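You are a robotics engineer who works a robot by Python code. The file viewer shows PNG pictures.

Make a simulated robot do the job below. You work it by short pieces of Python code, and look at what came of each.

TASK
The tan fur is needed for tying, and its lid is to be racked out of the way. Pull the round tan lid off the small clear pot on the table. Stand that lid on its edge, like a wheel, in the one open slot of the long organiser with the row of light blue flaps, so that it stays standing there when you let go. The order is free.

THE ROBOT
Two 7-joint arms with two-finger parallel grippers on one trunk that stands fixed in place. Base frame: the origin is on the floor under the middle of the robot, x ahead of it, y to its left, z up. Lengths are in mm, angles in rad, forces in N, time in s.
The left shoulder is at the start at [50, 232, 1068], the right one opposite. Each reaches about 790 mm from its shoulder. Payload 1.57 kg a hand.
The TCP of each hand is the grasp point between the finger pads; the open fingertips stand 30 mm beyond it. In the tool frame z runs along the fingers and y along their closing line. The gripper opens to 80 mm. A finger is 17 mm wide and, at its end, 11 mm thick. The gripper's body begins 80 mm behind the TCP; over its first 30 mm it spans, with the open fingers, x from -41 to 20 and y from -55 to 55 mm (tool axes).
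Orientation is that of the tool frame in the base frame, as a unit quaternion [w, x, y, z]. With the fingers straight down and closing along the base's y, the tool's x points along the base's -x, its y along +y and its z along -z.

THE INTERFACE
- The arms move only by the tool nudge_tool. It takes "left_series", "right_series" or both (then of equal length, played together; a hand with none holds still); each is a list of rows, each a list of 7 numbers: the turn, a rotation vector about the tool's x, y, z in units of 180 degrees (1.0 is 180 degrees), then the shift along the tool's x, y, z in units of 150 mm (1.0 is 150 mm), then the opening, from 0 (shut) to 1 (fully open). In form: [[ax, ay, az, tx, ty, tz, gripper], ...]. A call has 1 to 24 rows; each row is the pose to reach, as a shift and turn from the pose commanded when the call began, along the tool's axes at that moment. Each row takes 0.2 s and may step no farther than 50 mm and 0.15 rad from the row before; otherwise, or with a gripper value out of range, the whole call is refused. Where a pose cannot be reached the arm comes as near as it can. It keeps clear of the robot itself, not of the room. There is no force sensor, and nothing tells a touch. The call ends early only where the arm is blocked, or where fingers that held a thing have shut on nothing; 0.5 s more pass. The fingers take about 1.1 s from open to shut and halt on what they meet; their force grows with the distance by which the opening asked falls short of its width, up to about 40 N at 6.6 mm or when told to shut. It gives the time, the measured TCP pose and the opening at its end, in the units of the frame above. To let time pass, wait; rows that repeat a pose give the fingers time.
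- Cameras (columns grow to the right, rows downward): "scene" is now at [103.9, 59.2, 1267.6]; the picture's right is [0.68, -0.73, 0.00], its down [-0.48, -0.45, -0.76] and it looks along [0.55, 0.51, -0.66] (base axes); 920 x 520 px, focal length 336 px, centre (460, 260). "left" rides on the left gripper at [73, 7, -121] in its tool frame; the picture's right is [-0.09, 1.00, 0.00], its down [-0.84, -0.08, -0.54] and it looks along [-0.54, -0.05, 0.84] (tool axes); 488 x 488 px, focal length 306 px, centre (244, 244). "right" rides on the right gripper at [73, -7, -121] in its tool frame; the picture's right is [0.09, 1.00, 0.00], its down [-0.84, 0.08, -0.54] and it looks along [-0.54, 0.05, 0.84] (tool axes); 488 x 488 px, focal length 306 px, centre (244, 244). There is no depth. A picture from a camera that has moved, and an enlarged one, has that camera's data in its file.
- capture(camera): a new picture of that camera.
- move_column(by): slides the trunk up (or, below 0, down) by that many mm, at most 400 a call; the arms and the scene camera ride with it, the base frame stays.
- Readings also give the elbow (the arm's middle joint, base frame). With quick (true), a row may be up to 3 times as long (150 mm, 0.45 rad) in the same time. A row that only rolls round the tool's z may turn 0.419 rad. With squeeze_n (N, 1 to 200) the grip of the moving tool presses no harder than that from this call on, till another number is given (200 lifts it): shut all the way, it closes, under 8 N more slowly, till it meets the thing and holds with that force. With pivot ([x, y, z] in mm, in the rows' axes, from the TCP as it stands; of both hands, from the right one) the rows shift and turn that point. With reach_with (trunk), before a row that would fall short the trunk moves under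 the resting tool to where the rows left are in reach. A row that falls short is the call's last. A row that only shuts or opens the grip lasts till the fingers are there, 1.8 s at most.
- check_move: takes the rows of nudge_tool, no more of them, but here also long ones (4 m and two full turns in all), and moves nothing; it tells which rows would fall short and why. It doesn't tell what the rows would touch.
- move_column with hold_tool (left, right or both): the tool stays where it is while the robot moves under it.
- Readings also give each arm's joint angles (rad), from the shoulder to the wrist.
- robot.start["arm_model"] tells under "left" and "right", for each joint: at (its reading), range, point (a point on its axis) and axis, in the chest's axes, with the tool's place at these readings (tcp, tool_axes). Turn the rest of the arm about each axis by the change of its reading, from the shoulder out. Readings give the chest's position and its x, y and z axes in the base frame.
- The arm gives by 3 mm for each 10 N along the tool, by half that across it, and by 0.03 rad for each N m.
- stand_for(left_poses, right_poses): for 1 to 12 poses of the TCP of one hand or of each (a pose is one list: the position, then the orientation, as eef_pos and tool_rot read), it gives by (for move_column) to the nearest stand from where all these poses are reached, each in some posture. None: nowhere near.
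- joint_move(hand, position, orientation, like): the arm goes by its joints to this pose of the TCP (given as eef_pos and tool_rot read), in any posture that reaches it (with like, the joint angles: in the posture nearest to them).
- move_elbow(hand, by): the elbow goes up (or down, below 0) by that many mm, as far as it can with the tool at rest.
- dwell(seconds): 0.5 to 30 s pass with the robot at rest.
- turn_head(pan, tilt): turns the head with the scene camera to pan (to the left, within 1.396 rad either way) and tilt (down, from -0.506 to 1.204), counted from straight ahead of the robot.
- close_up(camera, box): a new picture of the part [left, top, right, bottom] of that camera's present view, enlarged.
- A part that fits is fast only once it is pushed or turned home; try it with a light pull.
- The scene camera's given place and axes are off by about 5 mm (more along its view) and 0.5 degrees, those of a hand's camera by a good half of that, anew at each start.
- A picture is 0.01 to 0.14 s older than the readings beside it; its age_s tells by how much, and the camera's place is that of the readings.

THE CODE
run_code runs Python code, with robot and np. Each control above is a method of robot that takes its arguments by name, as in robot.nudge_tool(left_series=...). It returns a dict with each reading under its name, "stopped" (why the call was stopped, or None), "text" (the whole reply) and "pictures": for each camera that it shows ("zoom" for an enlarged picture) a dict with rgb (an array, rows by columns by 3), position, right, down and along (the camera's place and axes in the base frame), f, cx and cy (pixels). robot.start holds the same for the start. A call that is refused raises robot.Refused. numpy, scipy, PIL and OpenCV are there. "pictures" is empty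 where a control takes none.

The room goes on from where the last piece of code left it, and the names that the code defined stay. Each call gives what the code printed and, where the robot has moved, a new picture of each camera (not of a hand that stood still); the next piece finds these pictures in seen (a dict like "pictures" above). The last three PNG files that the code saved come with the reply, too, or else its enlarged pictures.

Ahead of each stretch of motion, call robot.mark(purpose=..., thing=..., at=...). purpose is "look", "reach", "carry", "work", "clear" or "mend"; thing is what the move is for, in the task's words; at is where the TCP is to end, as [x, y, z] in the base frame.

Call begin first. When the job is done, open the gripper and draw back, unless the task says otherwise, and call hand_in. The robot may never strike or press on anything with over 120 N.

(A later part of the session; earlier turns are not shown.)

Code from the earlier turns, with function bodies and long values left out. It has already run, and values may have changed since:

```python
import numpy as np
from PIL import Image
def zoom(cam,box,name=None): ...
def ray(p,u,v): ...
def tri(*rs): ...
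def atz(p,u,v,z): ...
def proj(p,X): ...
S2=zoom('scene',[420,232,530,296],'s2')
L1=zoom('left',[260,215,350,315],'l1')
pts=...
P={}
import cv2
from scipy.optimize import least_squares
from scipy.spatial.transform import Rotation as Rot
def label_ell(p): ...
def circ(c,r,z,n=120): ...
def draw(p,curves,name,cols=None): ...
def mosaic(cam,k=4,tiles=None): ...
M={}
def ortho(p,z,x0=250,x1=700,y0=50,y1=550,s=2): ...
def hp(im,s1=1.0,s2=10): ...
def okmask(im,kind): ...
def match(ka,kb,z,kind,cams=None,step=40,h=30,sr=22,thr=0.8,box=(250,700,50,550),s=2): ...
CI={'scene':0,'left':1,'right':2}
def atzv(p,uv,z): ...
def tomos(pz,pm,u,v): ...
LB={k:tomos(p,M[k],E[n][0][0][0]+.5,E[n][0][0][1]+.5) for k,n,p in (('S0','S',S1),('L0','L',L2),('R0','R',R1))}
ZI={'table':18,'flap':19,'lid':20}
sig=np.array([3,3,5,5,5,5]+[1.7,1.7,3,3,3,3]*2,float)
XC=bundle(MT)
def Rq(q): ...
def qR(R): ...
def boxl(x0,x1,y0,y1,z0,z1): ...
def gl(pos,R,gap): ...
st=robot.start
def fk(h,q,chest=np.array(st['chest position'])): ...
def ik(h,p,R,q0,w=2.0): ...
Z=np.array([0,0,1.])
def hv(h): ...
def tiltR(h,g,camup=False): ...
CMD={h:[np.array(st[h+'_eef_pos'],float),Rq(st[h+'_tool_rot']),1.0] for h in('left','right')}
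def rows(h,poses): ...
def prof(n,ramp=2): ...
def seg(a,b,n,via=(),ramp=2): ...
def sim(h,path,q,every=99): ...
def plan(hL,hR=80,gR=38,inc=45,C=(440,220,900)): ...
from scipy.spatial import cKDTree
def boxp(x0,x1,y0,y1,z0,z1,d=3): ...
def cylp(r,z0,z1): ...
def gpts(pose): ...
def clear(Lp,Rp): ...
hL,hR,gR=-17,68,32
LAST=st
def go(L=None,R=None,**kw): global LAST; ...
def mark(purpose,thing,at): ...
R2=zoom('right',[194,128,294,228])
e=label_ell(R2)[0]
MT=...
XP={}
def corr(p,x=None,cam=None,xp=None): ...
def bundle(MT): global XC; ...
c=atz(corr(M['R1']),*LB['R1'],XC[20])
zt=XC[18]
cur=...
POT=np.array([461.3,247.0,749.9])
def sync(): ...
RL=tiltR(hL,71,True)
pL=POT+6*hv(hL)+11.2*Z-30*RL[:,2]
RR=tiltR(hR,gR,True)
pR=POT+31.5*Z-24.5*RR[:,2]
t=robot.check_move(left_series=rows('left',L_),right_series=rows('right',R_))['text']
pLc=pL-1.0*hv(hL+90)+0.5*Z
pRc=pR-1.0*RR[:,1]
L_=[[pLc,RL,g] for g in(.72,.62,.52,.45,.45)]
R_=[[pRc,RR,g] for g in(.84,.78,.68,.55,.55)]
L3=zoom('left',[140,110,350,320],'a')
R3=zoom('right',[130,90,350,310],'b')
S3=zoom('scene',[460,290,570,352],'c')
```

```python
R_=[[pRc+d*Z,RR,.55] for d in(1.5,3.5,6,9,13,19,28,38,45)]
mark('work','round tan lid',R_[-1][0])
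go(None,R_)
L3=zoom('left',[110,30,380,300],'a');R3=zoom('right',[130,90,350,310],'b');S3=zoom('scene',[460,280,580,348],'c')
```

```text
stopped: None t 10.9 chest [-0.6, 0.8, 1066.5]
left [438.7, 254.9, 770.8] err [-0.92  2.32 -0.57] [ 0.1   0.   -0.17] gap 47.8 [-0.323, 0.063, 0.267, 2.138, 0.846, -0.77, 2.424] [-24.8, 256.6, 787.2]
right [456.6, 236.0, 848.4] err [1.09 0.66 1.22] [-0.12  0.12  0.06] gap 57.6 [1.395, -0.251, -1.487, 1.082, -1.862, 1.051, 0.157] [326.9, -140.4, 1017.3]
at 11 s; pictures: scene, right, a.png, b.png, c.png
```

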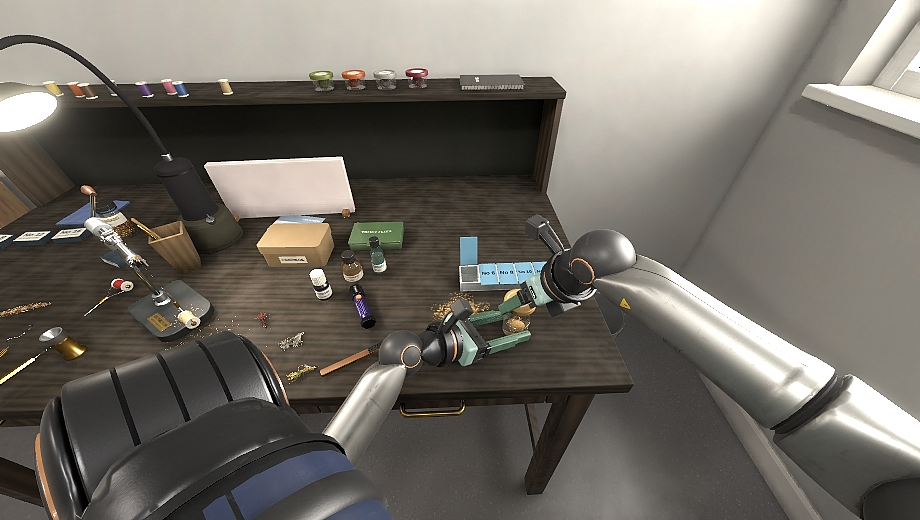

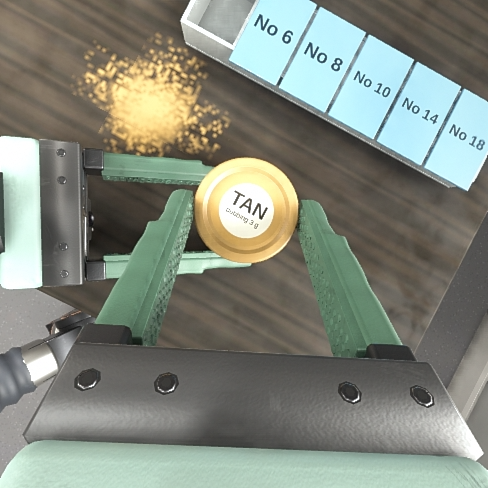

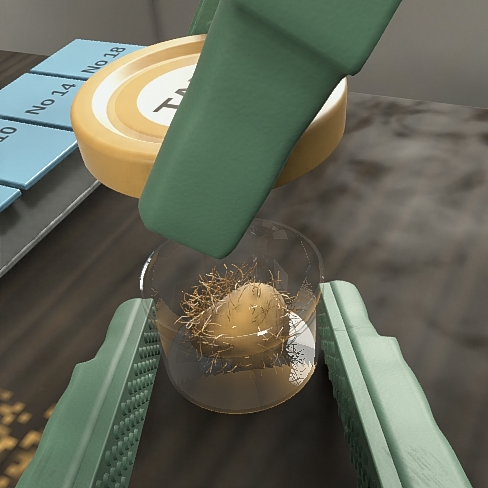

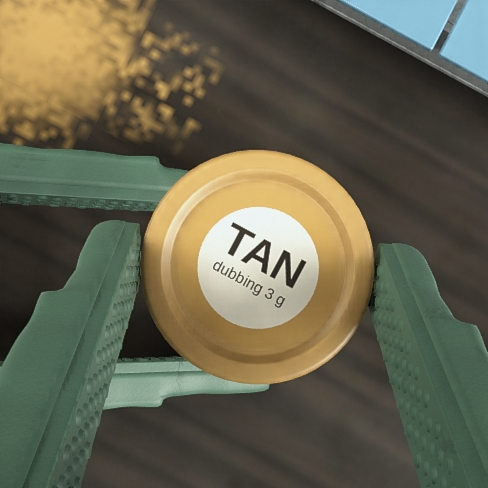

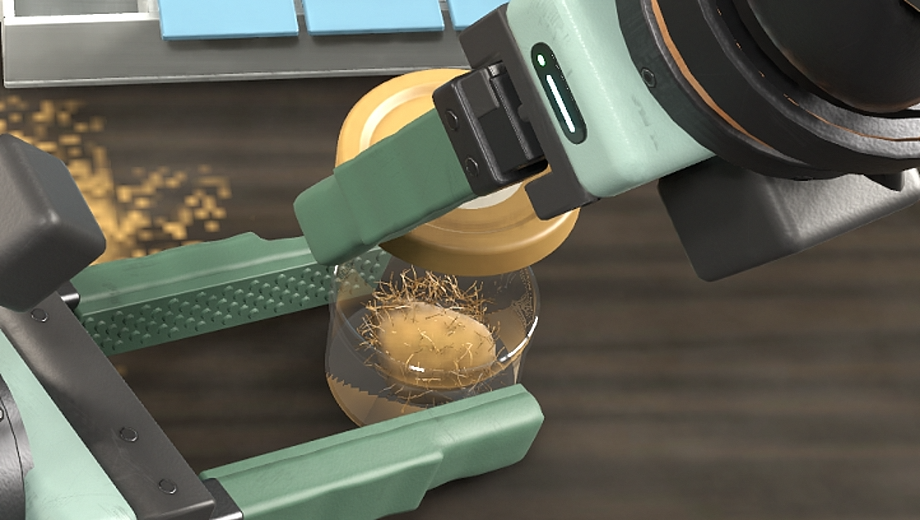

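```python
sc=dict(seen['scene']);sc['cam']='scene';sc=corr(sc)
vb=atz(sc,160,300,762);print('vise base',vb,[atz(sc,130,258,z) for z in(860,900,940)],[atz(sc,192,320,z) for z in(770,850,920)])
zoom('scene',[40,190,280,350],'a')
def handover(hh,inc,C):
    C=np.array(C,float);RR2=tiltR(hh,gR+inc,True);pR2=C-24.5*RR2[:,2]
    n=np.cos(np.radians(inc))*Z-np.sin(np.radians(inc))*hv(hh);e=np.sin(np.radians(inc))*Z+np.cos(np.radians(inc))*hv(hh)
    RL2=np.stack([np.cross(-n,-e),-n,-e],1)
    a=CMD['left'];o1=[a[0],RL,.72];b=[a[0]-22*hv(hL)+22*Z,RL,.85]
    L_=[o1,[a[0]-2*hv(hL)+2*Z,RL,.85],[a[0]-10*hv(hL)+10*Z,RL,.85],b]
    tail=seg(b,[C+80*e,RL2,.85],20,via=[b[0]-45*hv(hL)+45*Z,C+110*e+[-40,0,0]],ramp=1)
    for i,t_ in enumerate(tail):t_[2]=float(np.interp(i,[4,18],[.85,.45]))
    L_+=tail
    R_=seg(CMD['right'],[pR2,RR2,.55],24,via=[CMD['right'][0]+30*Z])
    return L_,R_,n,e
for hh,inc,C in((80,45,(440,215,885)),(75,50,(430,215,885))):
    L_,R_,n,e=handover(hh,inc,C)
    clear(L_,R_)
    print(max(np.linalg.norm(Rot.from_matrix(L_[i][1].T@L_[i+1][1]).as_rotvec()) for i in range(23)))
    q=sim('left',L_,np.array(LAST['left_joint angles']),3);sim('right',R_,np.array(LAST['right_joint angles']))
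    print(robot.check_move(left_series=rows('left',L_),right_series=rows('right',R_))['text'])
    ext=L_[1::2]+[[np.array(C)+35*e,L_[-1][1],.4],[np.array([496,392,870.]),tiltR(10,0),.4],[np.array([496,392,822.]),tiltR(10,0),.4]]
    print(robot.check_move(left_series=rows('left',ext),right_series=rows('right',R_[1::2]+R_[-1:]*3))['text'])
```

```text
vise base [ 25.8 815.5 762. ] [array([ 32.08, 834.12, 860.  ]), array([ 39.21, 758.42, 900.  ]), array([ 46.34, 682.72, 940.  ])] [array([ 54.04, 700.03, 770.  ]), array([ 62.22, 597.29, 850.  ]), array([ 69.39, 507.39, 920.  ])]
[[ 34.  36.  42.  40.  39.  33.  26.  18.   9.   7.  10.  16.  22.  19.  16.  13.  15.  20.  26.  31.  37.  41.  44.  46.]
 [  4.   6.  14.  26.  28.  32.  35.  40.  46.  54.  63.  74.  86.  98. 110. 119. 127. 134. 141. 146. 149. 151. 151. 150.]
 [ 68.  70.  73.  76.  79.  82.  84.  87.  90.  93.  95.  98. 101. 103. 106. 109. 111. 114. 116. 118. 121. 120. 119. 119.]]
0.136817042744161
left 2 [-0.34  0.06  0.28  2.19  0.83 -0.8   2.45] 0.0 elbow [-31.57 254.98 783.76]
left 5 [-0.42  0.21  0.33  2.23  1.11 -0.79  2.24] 0.0 elbow [-49.37 300.82 797.02]
left 8 [-0.38  0.39  0.43  2.15  1.54 -0.94  1.77] 0.0 elbow [-33.83 352.49 810.05]
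left 11 [-0.23  0.55  0.46  2.03  1.77 -1.19  1.45] 0.0 elbow [ 10.45 394.85 823.05]
left 14 [ 0.01  0.71  0.37  1.87  1.9  -1.43  1.2 ] 0.0 elbow [ 70.   430.87 848.74]
left 17 [ 0.34  0.81  0.16  1.7   1.93 -1.67  0.95] 0.0 elbow [135.02 447.48 882.96]
left 20 [ 0.67  0.79 -0.07  1.53  1.85 -1.9   0.68] 0.0 elbow [195.54 440.38 915.91]
left 23 [ 0.89  0.78 -0.31  1.42  1.77 -1.99  0.4 ] 0.0 elbow [228.8  434.71 947.36]
right 23 [ 1.09  0.24 -1.41  1.59 -1.72  0.28 -0.32] 0.0 elbow [ 309.1  -280.72  935.27]
every row is in reach
every row is in reach
[[ 34.  36.  42.  40.  38.  32.  25.  16.   6.   4.   7.  14.  21.  19.  16.  13.  13.  17.  23.  29.  35.  40.  44.  46.]
 [  4.   6.  14.  26.  28.  32.  35.  40.  47.  56.  66.  78.  90. 103. 113. 122. 130. 138. 145. 150. 154. 156. 156. 155.]
 [ 68.  70.  73.  76.  79.  82.  85.  88.  90.  93.  96.  99. 101. 104. 107. 109. 112. 114. 117. 116. 113. 111. 110. 109.]]
0.14286774563994034
left 2 [-0.34  0.06  0.28  2.19  0.83 -0.8   2.45] 0.0 elbow [-31.57 254.98 783.76]
left 5 [-0.42  0.22  0.34  2.23  1.13 -0.8   2.23] 0.0 elbow [-48.7  302.63 797.23]
left 8 [-0.37  0.4   0.43  2.14  1.56 -0.97  1.76] 0.0 elbow [-30.53 355.96 810.63]
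left 11 [-0.21  0.57  0.45  2.02  1.78 -1.23  1.45] 0.0 elbow [ 16.65 400.34 825.86]
left 14 [ 0.05  0.74  0.33  1.87  1.9  -1.47  1.2 ] 0.0 elbow [ 79.02 436.1  854.68]
left 17 [ 0.4   0.82  0.11  1.69  1.92 -1.72  0.95] 0.0 elbow [146.5  449.02 890.63]
left 20 [ 0.74  0.78 -0.13  1.54  1.83 -1.96  0.67] 0.0 elbow [207.27 437.7  924.28]
left 23 [ 0.99  0.81 -0.46  1.45  1.8  -1.99  0.37] 0.0 elbow [233.56 441.05 967.14]
right 23 [ 0.97  0.25 -1.38  1.68 -2.34  0.22  0.2 ] 0.0 elbow [ 291.84 -283.89  906.65]
every row is in reach
every row is in reach
at 11 s; pictures: scene, a.png
```

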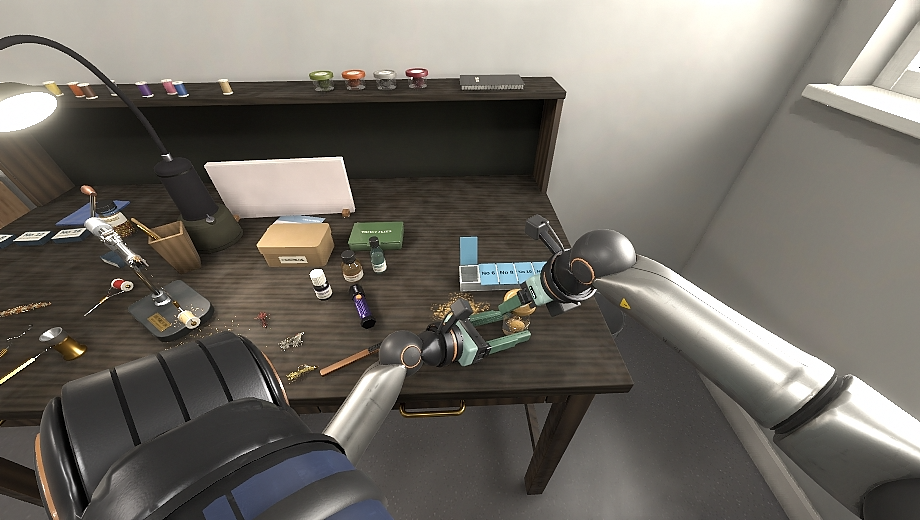

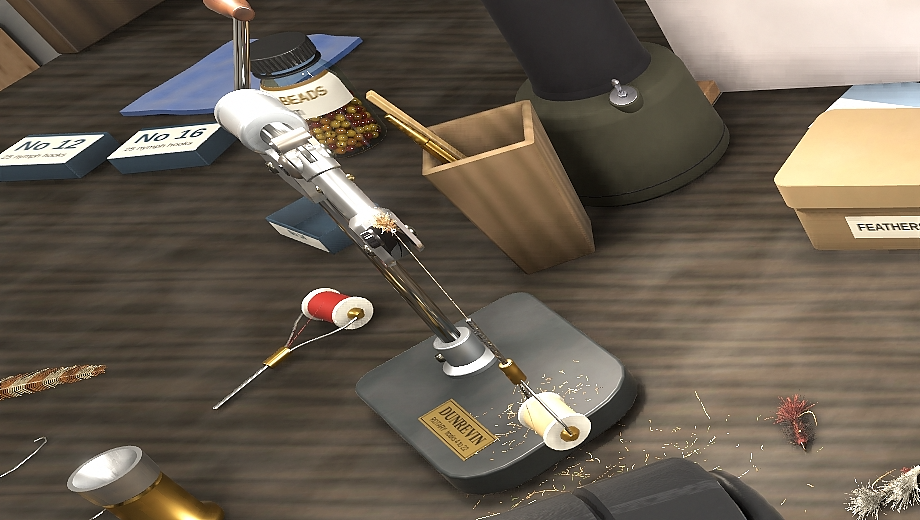

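```python
def handover(hh,inc,C):
    C=np.array(C,float);RR2=tiltR(hh,gR+inc,True);pR2=C-24.5*RR2[:,2]
    n=np.cos(np.radians(inc))*Z-np.sin(np.radians(inc))*hv(hh);e=np.sin(np.radians(inc))*Z+np.cos(np.radians(inc))*hv(hh)
    RL2=np.stack([np.cross(-n,-e),-n,-e],1)
    a=CMD['left'];b=[a[0]-22*hv(hL)+22*Z,RL,.85]
    L_=[[a[0],RL,.75],[a[0]-2*hv(hL)+2*Z,RL,.85],[a[0]-10*hv(hL)+10*Z,RL,.85],b]
    tail=seg(b,[C+78*e,RL2,.85],20,via=[b[0]-55*hv(hL)+50*Z,C+110*e+[-40,0,0]],ramp=1)
    for i,t_ in enumerate(tail):t_[2]=float(np.interp(i,[3,12],[.85,.45]))
    L_+=tail
    R_=seg(CMD['right'],[pR2,RR2,.55],14,via=[CMD['right'][0]+[0,-10,40]]);R_+=R_[-1:]*10
    return L_,R_,n,e
C=np.array([452,205,890.])
L_,R_,nH,eH=handover(80,40,C)
clear(L_,R_)
potp=np.concatenate([circ(POT,26,z,40) for z in(752,765,775,785)])
print([round(cKDTree(gpts(a)).query(potp)[0].min()) for a in L_])
q=sim('left',L_,np.array(LAST['left_joint angles']),6);sim('right',R_,np.array(LAST['right_joint angles']))
print(robot.check_move(left_series=rows('left',L_),right_series=rows('right',R_))['text'])
ext=L_[1::2]+[[C+35*eH,L_[-1][1],.4],[np.array([496,392,870.]),tiltR(10,0),.4],[np.array([496,392,822.]),tiltR(10,0),.4]]
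print(robot.check_move(left_series=rows('left',ext),right_series=rows('right',R_[1::2]+R_[-1:]*3))['text'])
```

```text
[[ 35.  40.  48.  47.  50.  52.  49.  44.  39.  35.  33.  34.  35.  35.  33.  32.  32.  34.  36.  39.  41.  42.  43.  44.]
 [  4.   6.  14.  26.  29.  32.  35.  40.  46.  53.  62.  72.  83.  94. 107. 119. 132. 140. 145. 148. 151. 151. 150. 149.]
 [ 70.  74.  81.  87.  93.  99. 104. 109. 114. 119. 123. 127. 129. 130. 130. 130. 130. 130. 130. 130. 130. 130. 130. 130.]]
[3, 7, 7, 11, 12, 16, 26, 38, 44, 51, 58, 65, 71, 78, 85, 93, 100, 105, 110, 113, 116, 117, 116, 114]
left 5 [-0.43  0.21  0.34  2.24  1.12 -0.78  2.24] 0.0 elbow [-51.78 299.66 797.62]
left 11 [-0.24  0.52  0.46  2.02  1.79 -1.18  1.43] 0.0 elbow [  8.23 388.02 819.  ]
left 17 [ 0.35  0.76  0.16  1.66  1.94 -1.66  0.93] 0.0 elbow [139.5  438.26 874.75]
left 23 [ 0.9   0.72 -0.28  1.34  1.78 -1.99  0.37] 0.0 elbow [237.72 422.84 941.75]
right 23 [ 1.11  0.24 -1.35  1.58 -1.73  0.44 -0.3 ] 0.0 elbow [ 312.17 -280.99  941.62]
every row is in reach
every row is in reach
at 11 s; pictures: scene
```

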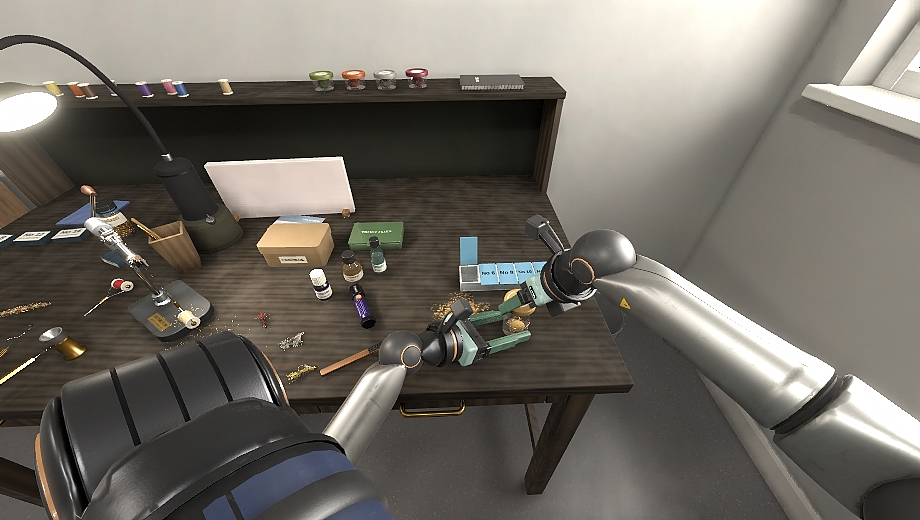

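```python
mark('clear','small clear pot',CMD['left'][0])
go([[CMD['left'][0],RL,.85]])
mark('reach','round tan lid',L_[-1][0])
go(L_[1:],R_[1:])
L3=zoom('left',[130,70,360,300],'a');R3=zoom('right',[110,40,380,310],'b');S3=zoom('scene',[460,225,620,316],'c')
```

```text
stopped: None t 11.7 chest [-0.5, 0.8, 1066.5]
left [438.7, 254.9, 770.7] err [-0.92  2.32 -0.67] [ 0.1   0.   -0.17] gap 67.8 [-0.323, 0.063, 0.267, 2.138, 0.846, -0.77, 2.424] [-24.8, 256.6, 787.2]
right [456.6, 236.0, 848.5] err [1.09 0.66 1.32] [-0.12  0.12  0.06] gap 57.6 [1.395, -0.251, -1.487, 1.082, -1.862, 1.051, 0.157] [329.5, -138.8, 1022.5]
stopped: None t 16.8 chest [-0.5, 0.8, 1066.9]
left [461.8, 265.4, 939.9] err [-0.58  1.56 -0.24] [ 0.01  0.07 -0.16] gap 35.8 [0.956, 0.836, -0.482, 1.337, 1.918, -1.869, 0.323] [225.3, 446.1, 963.8]
right [448.2, 181.4, 897.2] err [ 0.25 -0.65 -0.37] [0.28 0.08 0.05] gap 57.6 [1.11, 0.234, -1.349, 1.578, -1.728, 0.428, -0.304] [314.1, -284.0, 942.2]
at 17 s; pictures: scene, right, left, a.png, b.png, c.png
```

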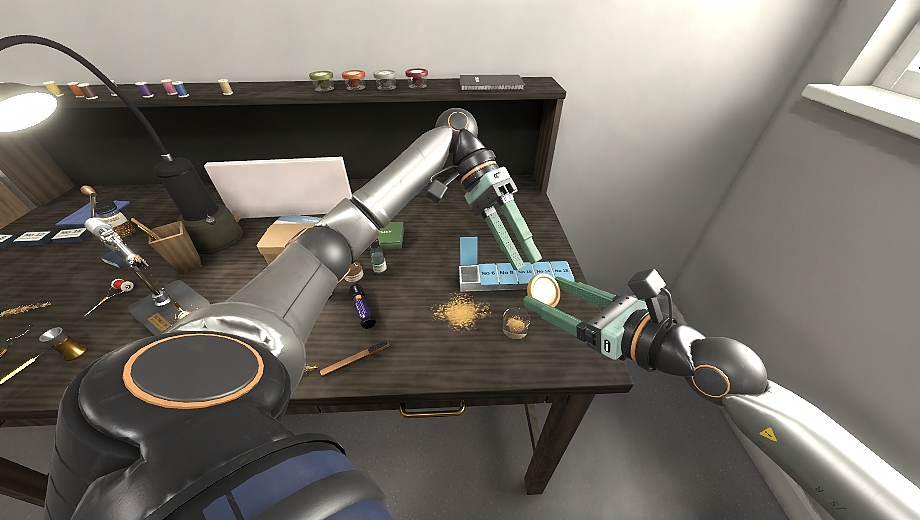

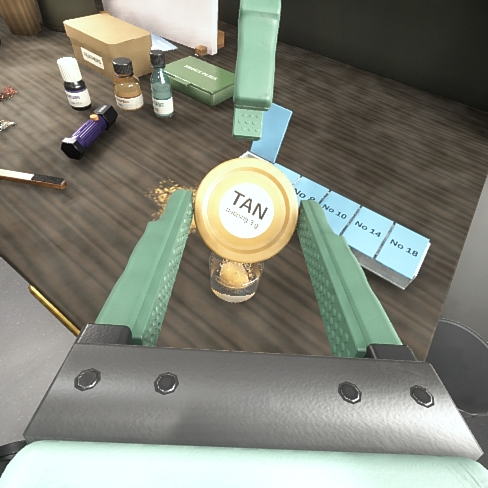

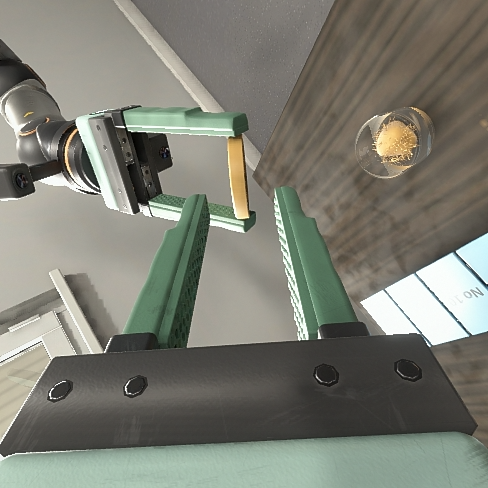

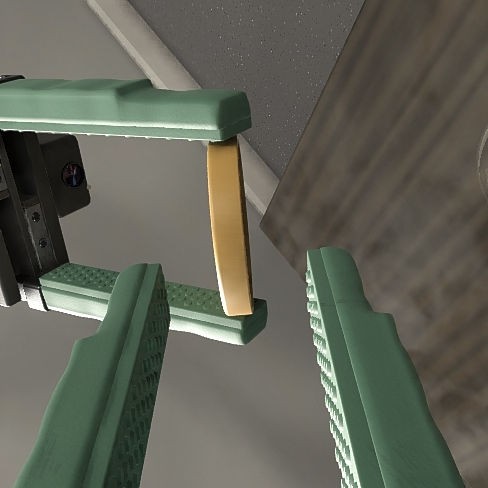

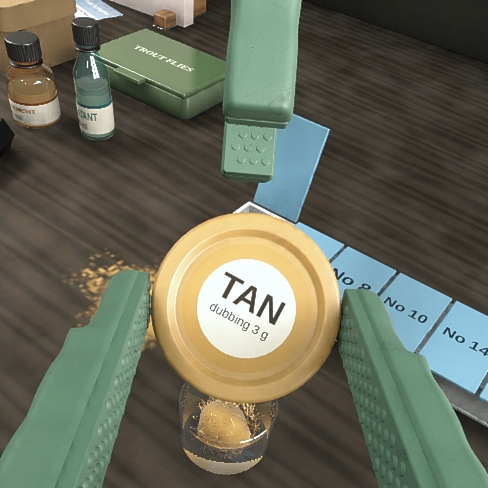

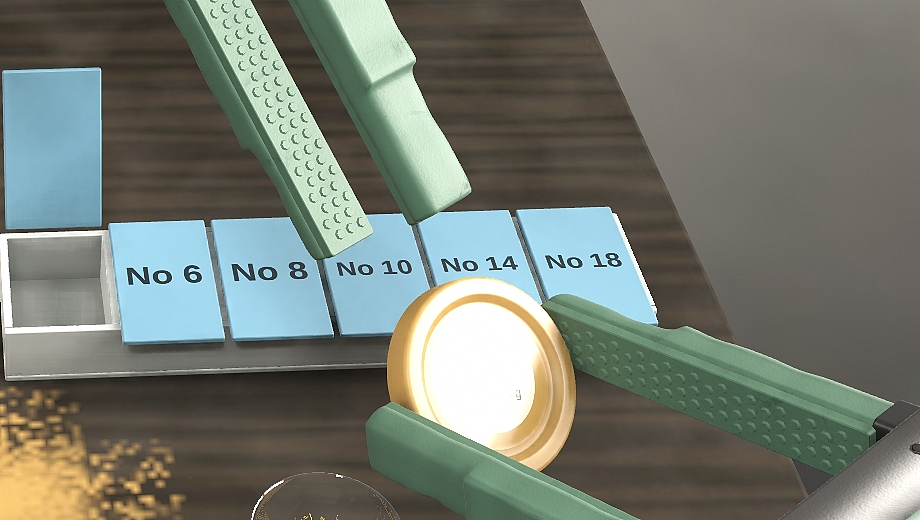

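```python
def disc(C,n,r,off,N=120):
    n=n/np.linalg.norm(n);a=np.cross(n,[.3,.2,1]);a/=np.linalg.norm(a);b=np.cross(n,a);t=np.linspace(0,2*np.pi,N)
    return C+off*n+r*np.outer(np.cos(t),a)+r*np.outer(np.sin(t),b)
def lidc(C,n): return [disc(C,n,27.3,3.3),disc(C,n,28,-4)]
def zc(cam,box):
    p=zoom(cam,box);p['cam']=cam;return corr(p)
La=zc('left',[180,110,310,240]);Ra=zc('right',[160,90,340,270]);Sa=zc('scene',[480,240,610,314])
cur=lidc(C,nH)+gl(LAST['left_eef_pos'],Rq(LAST['left_tool_rot']),35.8)[:2]
for n_,p in(('a',La),('b',Ra),('c',Sa)):draw(p,cur,n_)
print(Rq(LAST['left_tool_rot']).T@(C-LAST['left_eef_pos']))
```

```text
[-1.07 -1.1  78.94]
at 17 s; pictures: a.png, b.png, c.png
```

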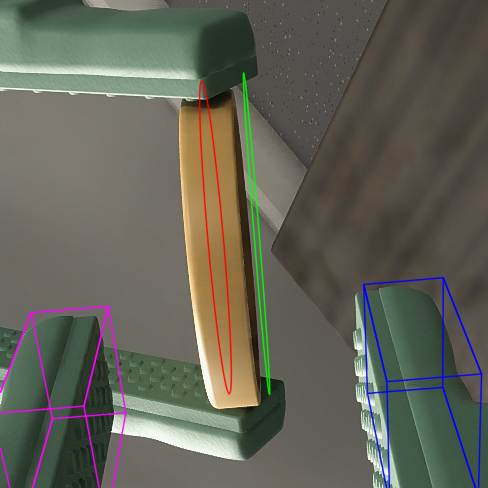

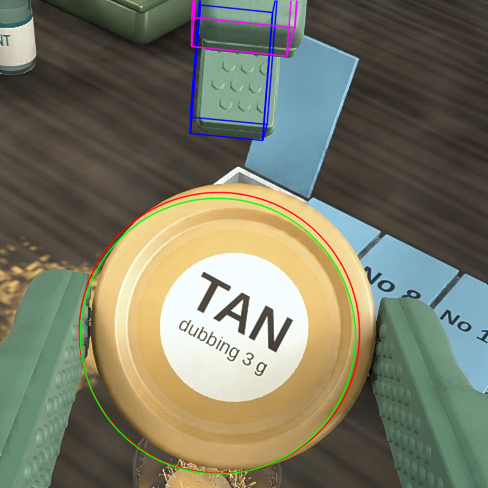

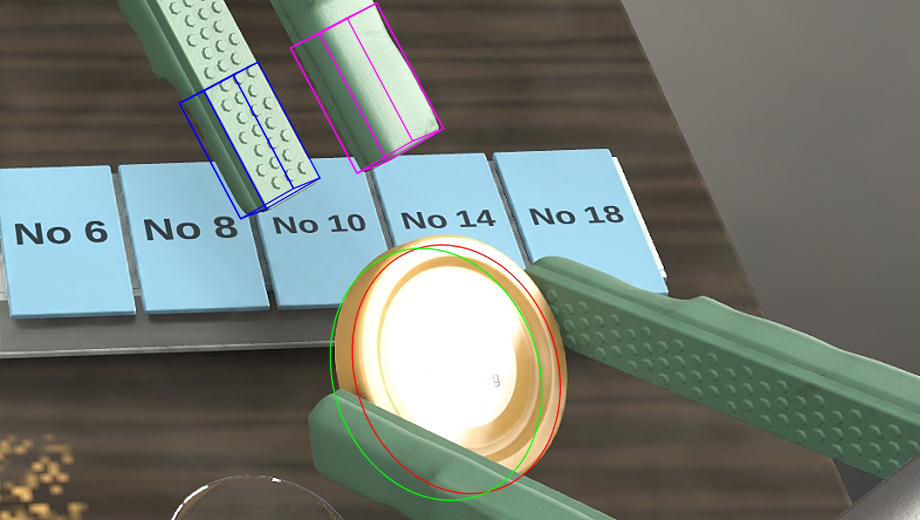

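```python
RL2=CMD['left'][1];pH=CMD['left'][0]+RL2@np.array([-1.8,-3.1,43.8])
mark('reach','round tan lid',pH)
L_=seg(CMD['left'],[pH,RL2,.3],6,via=[pH-25*RL2[:,2]])+[[pH,RL2,0.0]]
go(L_,squeeze_n=14)
L3=zoom('left',[150,110,340,300],'a');R3=zoom('right',[160,90,340,270],'b');S3=zoom('scene',[480,240,610,314],'c')
```

```text
stopped: None t 19.7 chest [-0.5, 0.8, 1066.3]
left [457.7, 229.8, 913.6] err [-0.28  1.27 -0.76] [ 0.02  0.17 -0.21] gap 8.4 [0.899, 0.826, -0.536, 1.431, 1.915, -1.756, 0.353] [222.7, 440.0, 951.2]
right [448.2, 181.1, 898.9] err [ 0.25 -0.95  1.33] [ 0.45 -0.01 -0.11] gap 57.6 [1.11, 0.236, -1.349, 1.58, -1.728, 0.426, -0.304] [314.1, -284.0, 942.2]
at 20 s; pictures: scene, left, a.png, b.png, c.png
```

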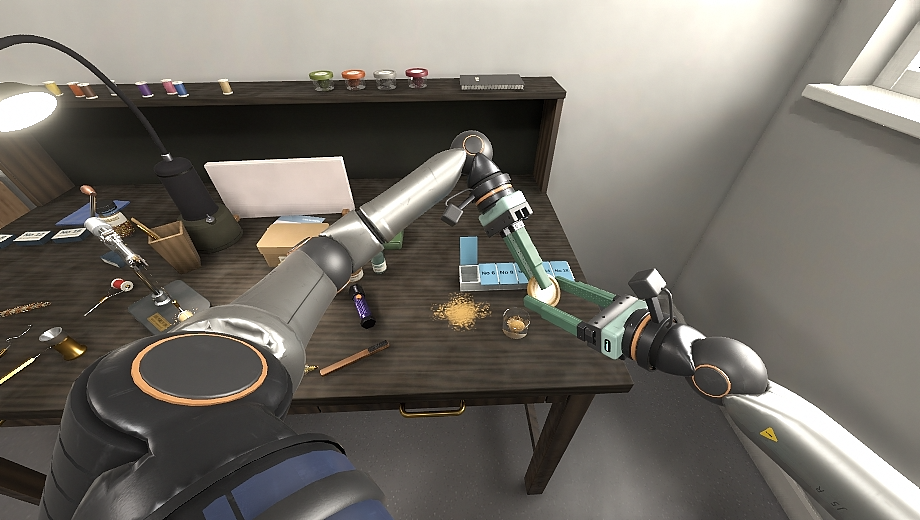

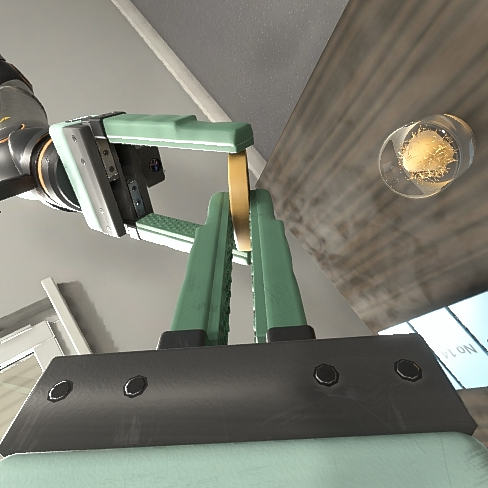

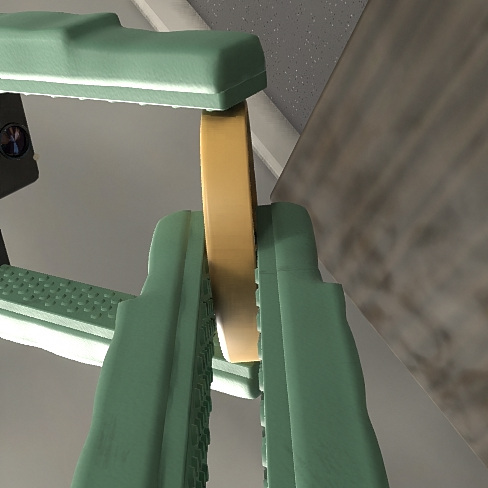

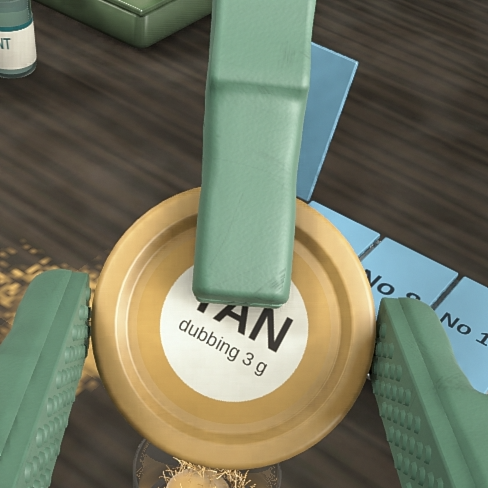

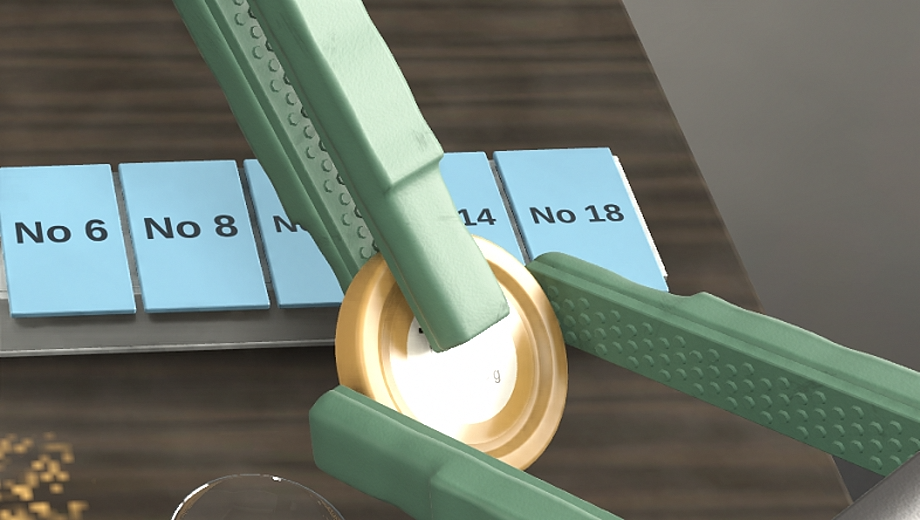

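```python
L1['key']='L0';S2['key']='S0'
for k,(a,b) in pts.items():
    P[k],e=tri(ray(corr(S2),*a),ray(corr(L1),*b));print(k,P[k],e)
zr=775.8
ims=[ortho(corr(p),zr,451,541,347,437,8) for p in(L1,S2)]
for im in ims:
    for x in range(460,541,10):cv2.putText(im,str(x),(0,(541-x)*8+4),0,.4,(255,0,0),1)
    for y in range(350,437,10):cv2.putText(im,str(y),((437-y)*8-12,12),0,.4,(255,0,0),1)
Image.fromarray(ims[0]).save('a.png');Image.fromarray(ims[1]).save('b.png')
```

```text
o_fl [462.16 390.02 776.28] [0.14, 0.14]
o_rl [500.06 427.11 775.79] [0.06, 0.06]
b_fl [462.6  389.39 751.37] [0.26, 0.26]
i_rl [499.98 423.23 775.83] [0.3, 0.3]
i_rr [525.34 397.36 776.12] [0.31, 0.31]
i_fr [489.45 363.33 779.88] [1.41, 1.41]
i_fl [467.04 389.8  775.55] [0.01, 0.01]
flap_tl [519.28 442.71 835.53] [0.12, 0.12]
flap_tr [545.28 416.82 835.3 ] [0.02, 0.02]
flap_bl [504.26 427.7  775.16] [0.05, 0.05]
flap_br [530.33 401.59 774.88] [0.33, 0.33]
n6_fl [486.82 353.99 776.91] [0.11, 0.11]
n6_rl [530.36 398.27 777.88] [0.42, 0.42]
floor_rr [527.58 398.57 751.27] [0.18, 0.18]
at 20 s; pictures: a.png, b.png
```

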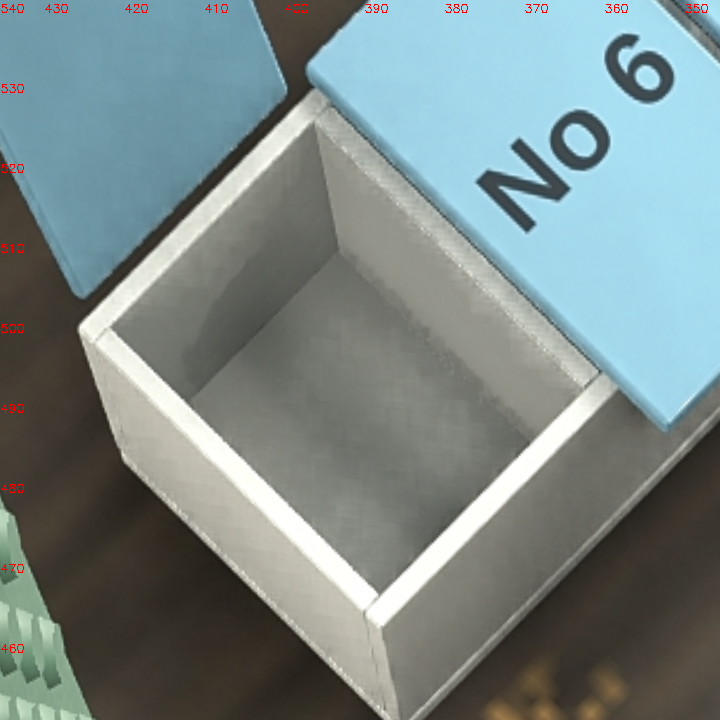

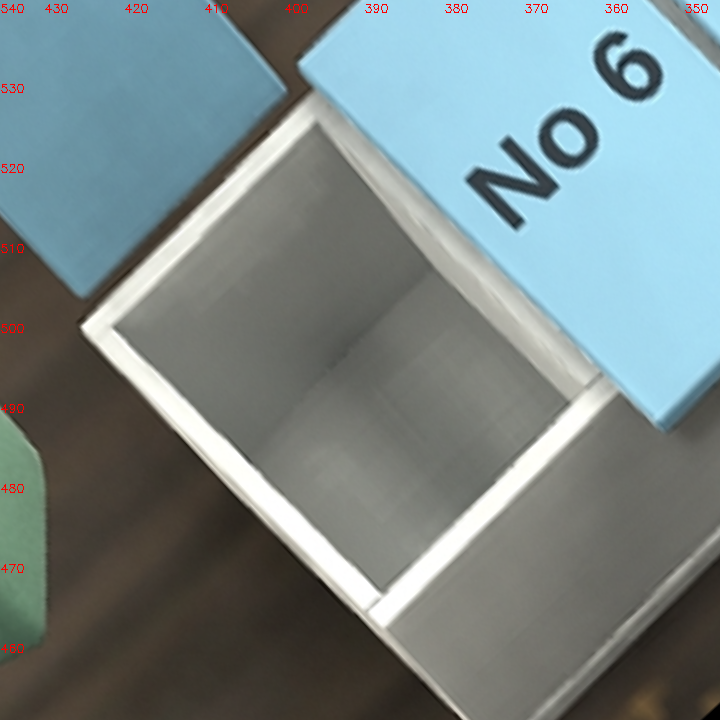

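```python
SLOT=np.array([496.2,393.5,775.8]);RL3=tiltR(10.8,0)
offL=np.array([-0.5,1.5,-0.5])   # mean of reading minus my record of the aim
hov=SLOT+(34+34.5)*Z-offL
L_=seg(CMD['left'],[hov,RL3,0.],15,via=[CMD['left'][0]+45*eH,hov+75*Z])
a=[CMD['right'][0],CMD['right'][1],1.0]
R_=seg(a,[a[0]-45*a[1][:,2],a[1],1.0],7);R_+=R_[-1:]*8
clear(L_,R_)
t=robot.check_move(left_series=rows('left',L_),right_series=rows('right',R_))['text'];print(t)
if 'every row' in t:
    mark('clear','round tan lid',CMD['right'][0])
    go(None,[[a[0],a[1],.92]])
    mark('carry','round tan lid',hov)
    go(L_,R_)
    La=zc('left',[160,120,330,290]);Ra=zc('right',[200,85,320,205]);Sa=zc('scene',[415,232,530,297])
    for n_,p in(('a',La),('b',Ra),('c',Sa)):draw(p,[],n_)
```

```text
[[ 30.  30.  40.  59.  83. 106. 128. 147. 165. 182. 184. 182. 178. 173. 168.]
 [138. 141. 144. 146. 145. 143. 139. 134. 126. 117. 107.  94.  81.  70.  65.]
 [131. 133. 136. 139. 141. 143. 144. 144. 144. 144. 144. 144. 144. 144. 144.]]
every row is in reach
stopped: None t 20.3 chest [-0.5, 0.8, 1066.3]
left [457.7, 229.8, 913.4] err [-0.28  1.27 -0.96] [ 0.02  0.17 -0.21] gap 8.3 [0.897, 0.826, -0.536, 1.431, 1.915, -1.754, 0.353] [222.7, 440.0, 951.2]
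right [448.1, 181.1, 898.5] err [ 0.15 -0.95  0.93] [ 0.45 -0.01 -0.11] gap 73.5 [1.108, 0.236, -1.349, 1.58, -1.728, 0.426, -0.304] [313.3, -281.0, 941.1]
stopped: None t 23.7 chest [-0.5, 0.8, 1067.0]
left [495.3, 394.7, 845.8] err [-1.4  2.7  1. ] [-0.11 -0.01 -0.02] gap 8.3 [1.157, 0.951, -0.969, 1.365, 1.285, -1.766, 0.499] [224.6, 464.8, 1004.5]
right [442.1, 139.3, 910.9] err [ 1.58 -0.61 -0.58] [ 0.45 -0.01 -0.11] gap 79.7 [1.108, 0.38, -1.319, 1.726, -1.693, 0.454, -0.302] [302.5, -322.1, 949.6]
at 24 s; pictures: scene, right, left, a.png, b.png, c.png
```

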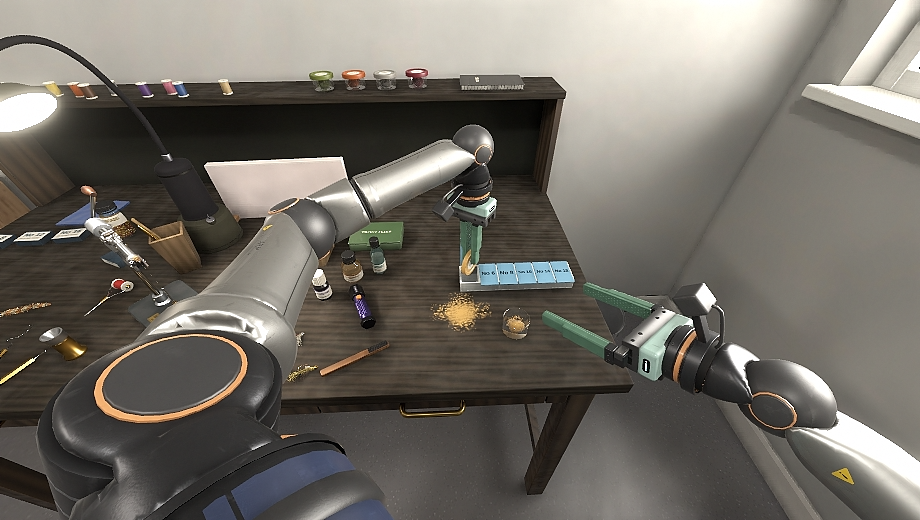

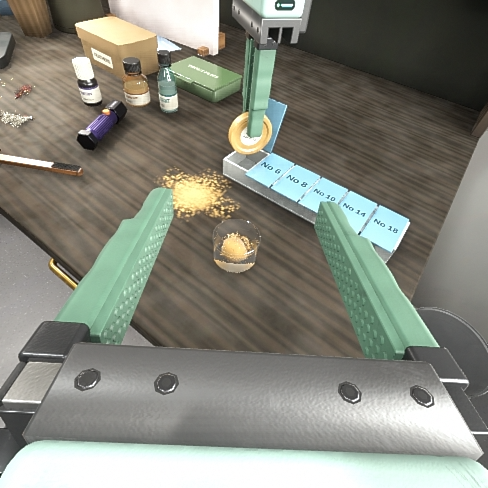

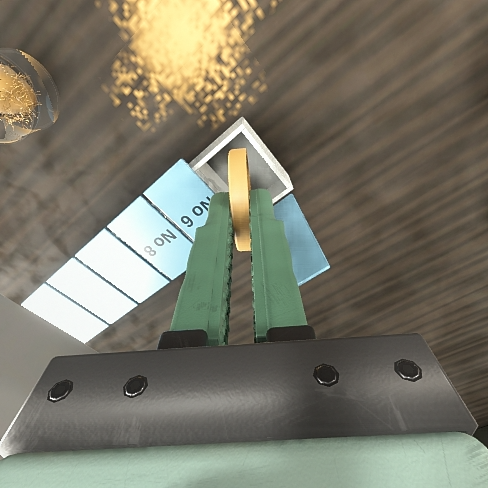

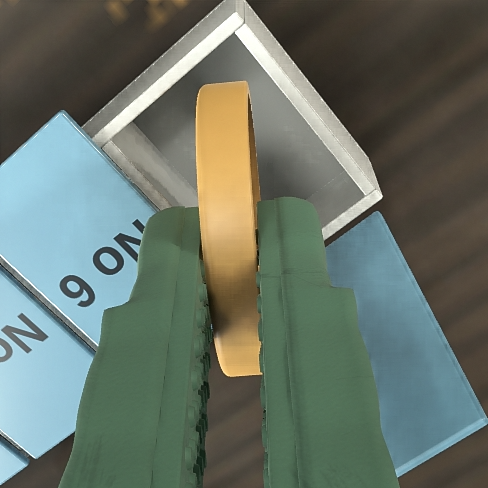

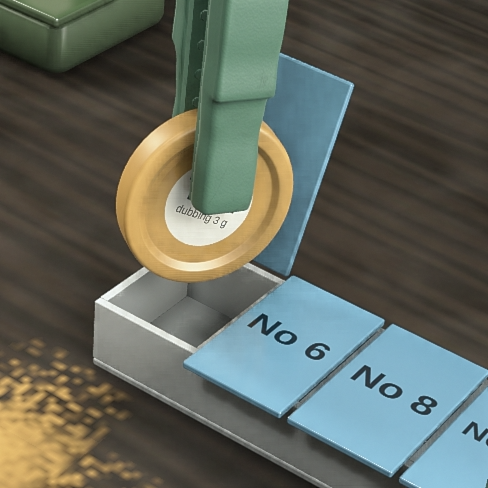

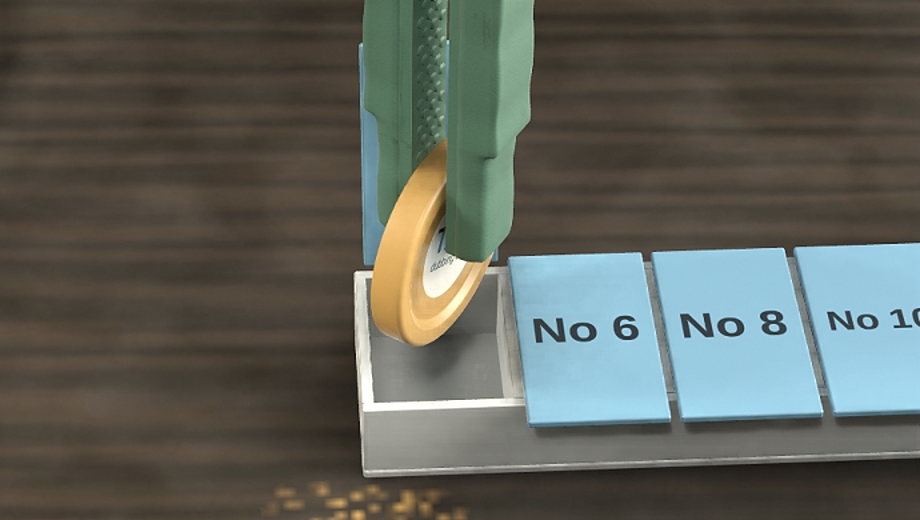

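```python
uS,vS=hv(45.4),hv(135.4)
IC={'rl':SLOT+23.6*uS+18.1*vS,'rr':SLOT+23.6*uS-18.1*vS,'fr':SLOT-23.6*uS-18.1*vS,'fl':SLOT-23.6*uS+18.1*vS}
slotc=np.array([IC[k] for k in('rl','rr','fr','fl','rl')])
def anchor(p,obs):
    def f(d):
        q=dict(p);q['position']=p['position']+d
        return np.r_[np.concatenate([proj(q,X)-np.array(uv)-.5 for X,uv in obs]),d/1.0]
    s=least_squares(f,np.zeros(3));print('shift',s.x,'res',s.fun[:-3]);q=dict(p);q['position']=p['position']+s.x;return q
Lb=anchor(La,[(IC['fl'],(236,32)),(IC['fr'],(101,148)),(IC['rl'],(364,196)),(P['o_rl'],(382,197))])
Rb=anchor(Ra,[(IC['fl'],(106,300)),(P['o_fl'],(94,303)),(P['flap_tr'],(353,85)),(P['n6_fl'],(184,364)),(P['n6_rl'],(291,276))])
Sb=anchor(Sa,[(IC['rl'],(365,279)),(IC['fl'],(373,402)),(IC['fr'],(503,398)),(P['o_rl'],(354,272))])
def tanmask(p,seed):
    hsv=cv2.cvtColor(p['rgb'],cv2.COLOR_RGB2HSV)
    m=((hsv[...,0]>10)&(hsv[...,0]<28)&(hsv[...,1]>75)&(hsv[...,2]>105)).astype(np.uint8)
    m=cv2.morphologyEx(m,cv2.MORPH_OPEN,np.ones((3,3),np.uint8))
    n,lab=cv2.connectedComponents(m);v,u=np.nonzero(lab==lab[seed[1],seed[0]]);return np.stack([u,v],1)+.5
def lidm(C,n,r=28): return np.concatenate([disc(C,n,r,-4.2,240),disc(C,n,r-.2,2.8,240),disc(C,n,r-1.5,4.2,240)])
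def nrm(yaw,lean): return np.cos(np.radians(lean))*hv(yaw-90)+np.sin(np.radians(lean))*Z
def fitlid(views,C0):
    D=[]
    for p,seed,angs in views:
        d=np.stack([np.cos(np.radians(angs)),np.sin(np.radians(angs))]);D.append((p,d,(tanmask(p,seed)@d).max(0)))
    def f(x):
        m=lidm(x[:3],nrm(x[3],x[4]),x[5]);return np.concatenate([(proj(p,m)@d).max(0)-s for p,d,s in D])
    s=least_squares(f,np.r_[C0,10.8,0,28],loss='soft_l1');print('lid',s.x,'rel',s.x[:3]-SLOT,'rms',np.sqrt(np.mean(s.fun**2)));return s.x
x=fitlid([(Lb,(225,150),np.arange(175,360,8)),(Rb,(140,200),np.r_[-25:250:10]),(Sb,(390,280),np.r_[25:225:10])],SLOT+35*Z)
n=nrm(x[3],x[4])
for n_,p in(('a',Lb),('b',Rb),('c',Sb)):draw(p,[disc(x[:3],n,x[5],-4.2),disc(x[:3],n,x[5]-.2,2.8),slotc],n_)
```

```text
shift [ 0.21  0.99 -2.62] res [-4.88  1.12  5.18 -5.59  0.36  1.48 -0.11  2.81]
shift [-0.92  0.19  0.16] res [ 0.9   0.85 -1.17 -4.34  0.69  0.63 -0.47  1.17 -0.26  1.61]
shift [-0.17 -1.29  0.99] res [-2.62  0.27 -2.15  0.3   6.93 -0.68 -2.17  0.1 ]
lid [496.26 392.39 810.51   9.53  -0.05  28.08] rel [ 0.06 -1.11 34.71] rms 1.65832738349369
at 24 s; pictures: a.png, b.png, c.png
```

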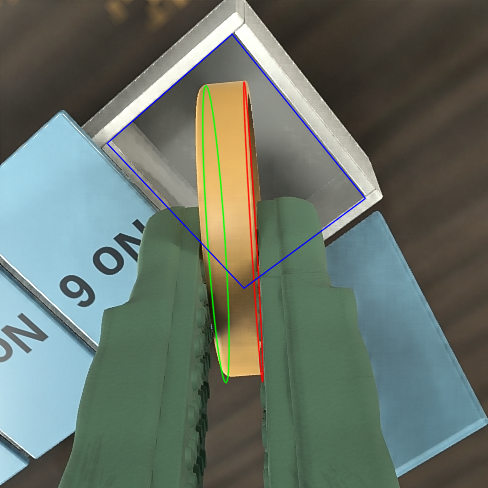

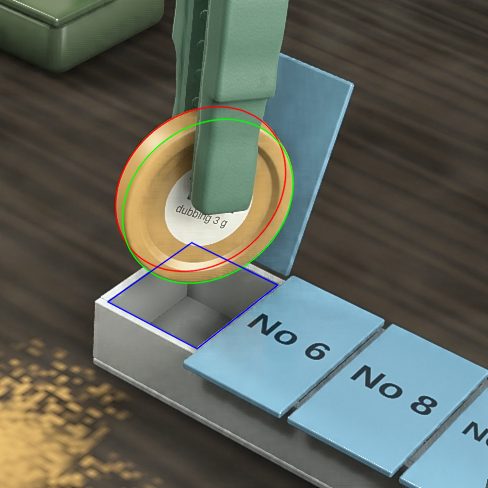

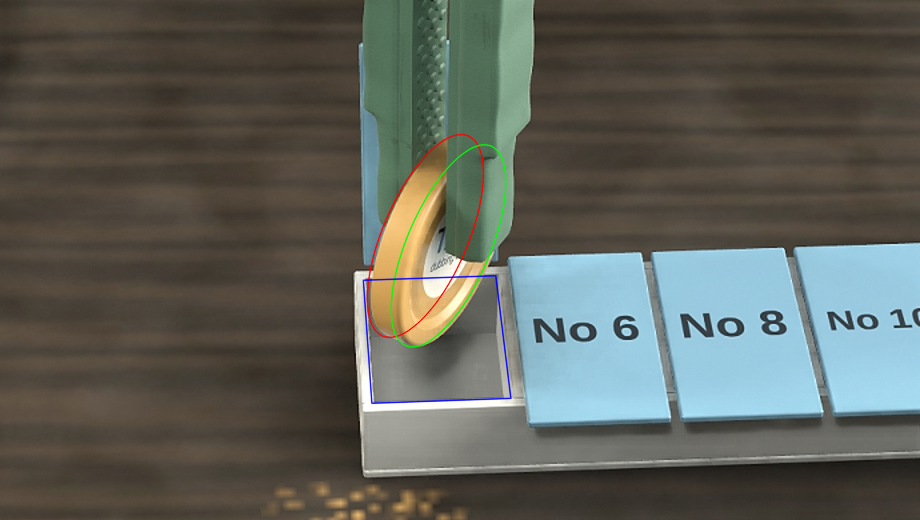

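```python
Lb=anchor(La,[(IC['fl'],(236,32)),(IC['rl'],(364,196)),(P['o_rl'],(382,197)),(P['n6_fl'],(64,110)),(P['flap_tl'],(486,421))])
Rb=anchor(Ra,[(IC['fl'],(106,300)),(P['flap_tr'],(353,85)),(P['n6_fl'],(184,364)),(P['n6_rl'],(291,276))])
Sb=anchor(Sa,[(IC['rl'],(365,279)),(IC['fl'],(373,402)),(P['o_rl'],(354,272)),(P['n6_rl'],(507,258)),(P['n6_fl'],(528,424))])
x=fitlid([(Lb,(225,150),np.r_[80,90,100,175:360:8]),(Rb,(140,200),np.r_[-25:250:10]),(Sb,(390,280),np.r_[25:225:10])],SLOT+35*Z)
n=nrm(x[3],x[4])
for n_,p in(('a',Lb),('b',Rb),('c',Sb)):draw(p,[disc(x[:3],n,x[5],-4.2),disc(x[:3],n,x[5]-.2,2.8),slotc],n_)
```

```text
shift [-0.35  0.44  0.99] res [-2.39  0.22  0.42 -2.04 -0.34 -0.74  0.8   2.01  1.46  0.39]
shift [-0.84 -0.06 -0.07] res [ 0.61 -0.17  0.41 -0.46 -0.76  0.09 -0.52  0.62]
shift [ 0.07 -0.22 -0.07] res [-0.33 -0.35  0.27 -0.11  0.09 -0.53 -0.14  0.78  0.14  0.23]
lid [496.25 392.06 810.43   9.63   0.01  27.89] rel [ 0.05 -1.44 34.63] rms 15.831154129673044
at 24 s; pictures: a.png, b.png, c.png
```

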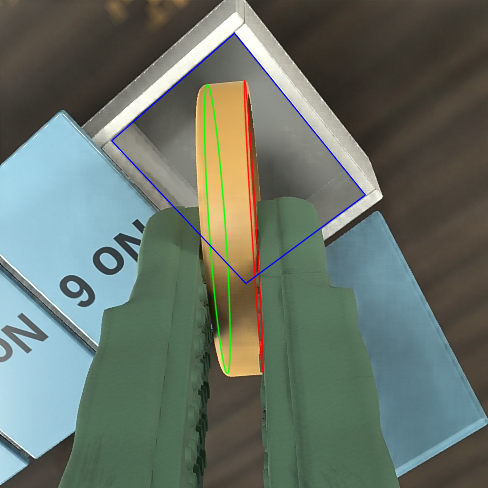

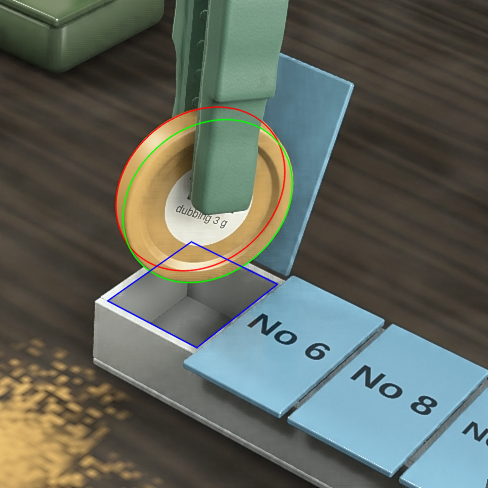

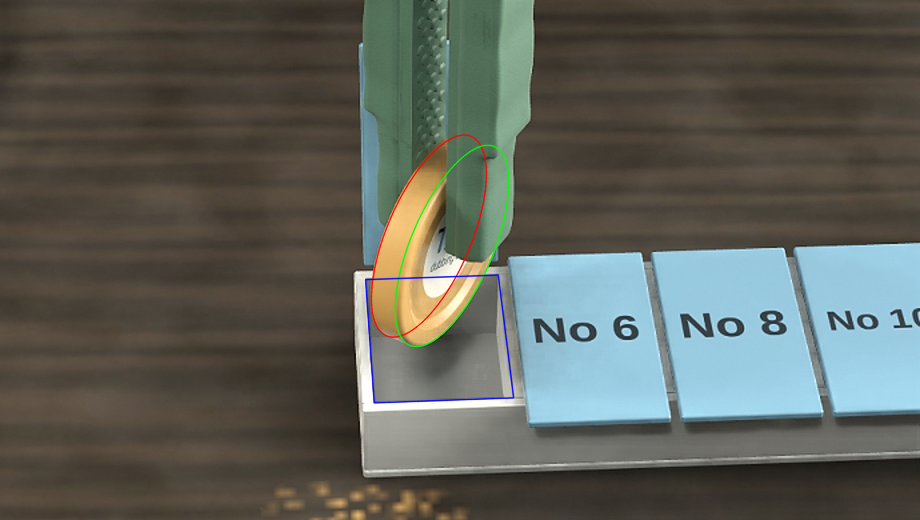

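```python
RL4=tiltR(11.2,0);pS=CMD['left'][0]+np.array([-0.1,1.2,-23.3])
mark('carry','round tan lid',pS)
L_=[[pS+d*Z,RL4,0.] for d in(19,13,8,4.5,2,0.7,0)]
go(L_)
def look():
    global La,Ra,Sa
    La=zc('left',[160,120,330,290]);Ra=zc('right',[200,100,300,200]);Sa=zc('scene',[415,232,530,297])
    for n_,p in(('a',La),('b',Ra),('c',Sa)):draw(p,[],n_)
look()
```

```text
stopped: None t 25.2 chest [-0.8, 0.6, 1067.1]
left [495.8, 394.9, 823.0] err [-0.8  1.7  1.5] [0.   0.   0.16] gap 8.3 [1.114, 0.951, -0.974, 1.358, 1.271, -1.716, 0.501] [220.0, 465.7, 998.1]
right [441.9, 139.2, 911.1] err [ 1.38 -0.71 -0.38] [ 0.38 -0.07 -0.16] gap 79.7 [1.108, 0.38, -1.319, 1.726, -1.693, 0.454, -0.302] [302.5, -322.1, 949.6]
at 25 s; pictures: scene, left, a.png, b.png, c.png
```

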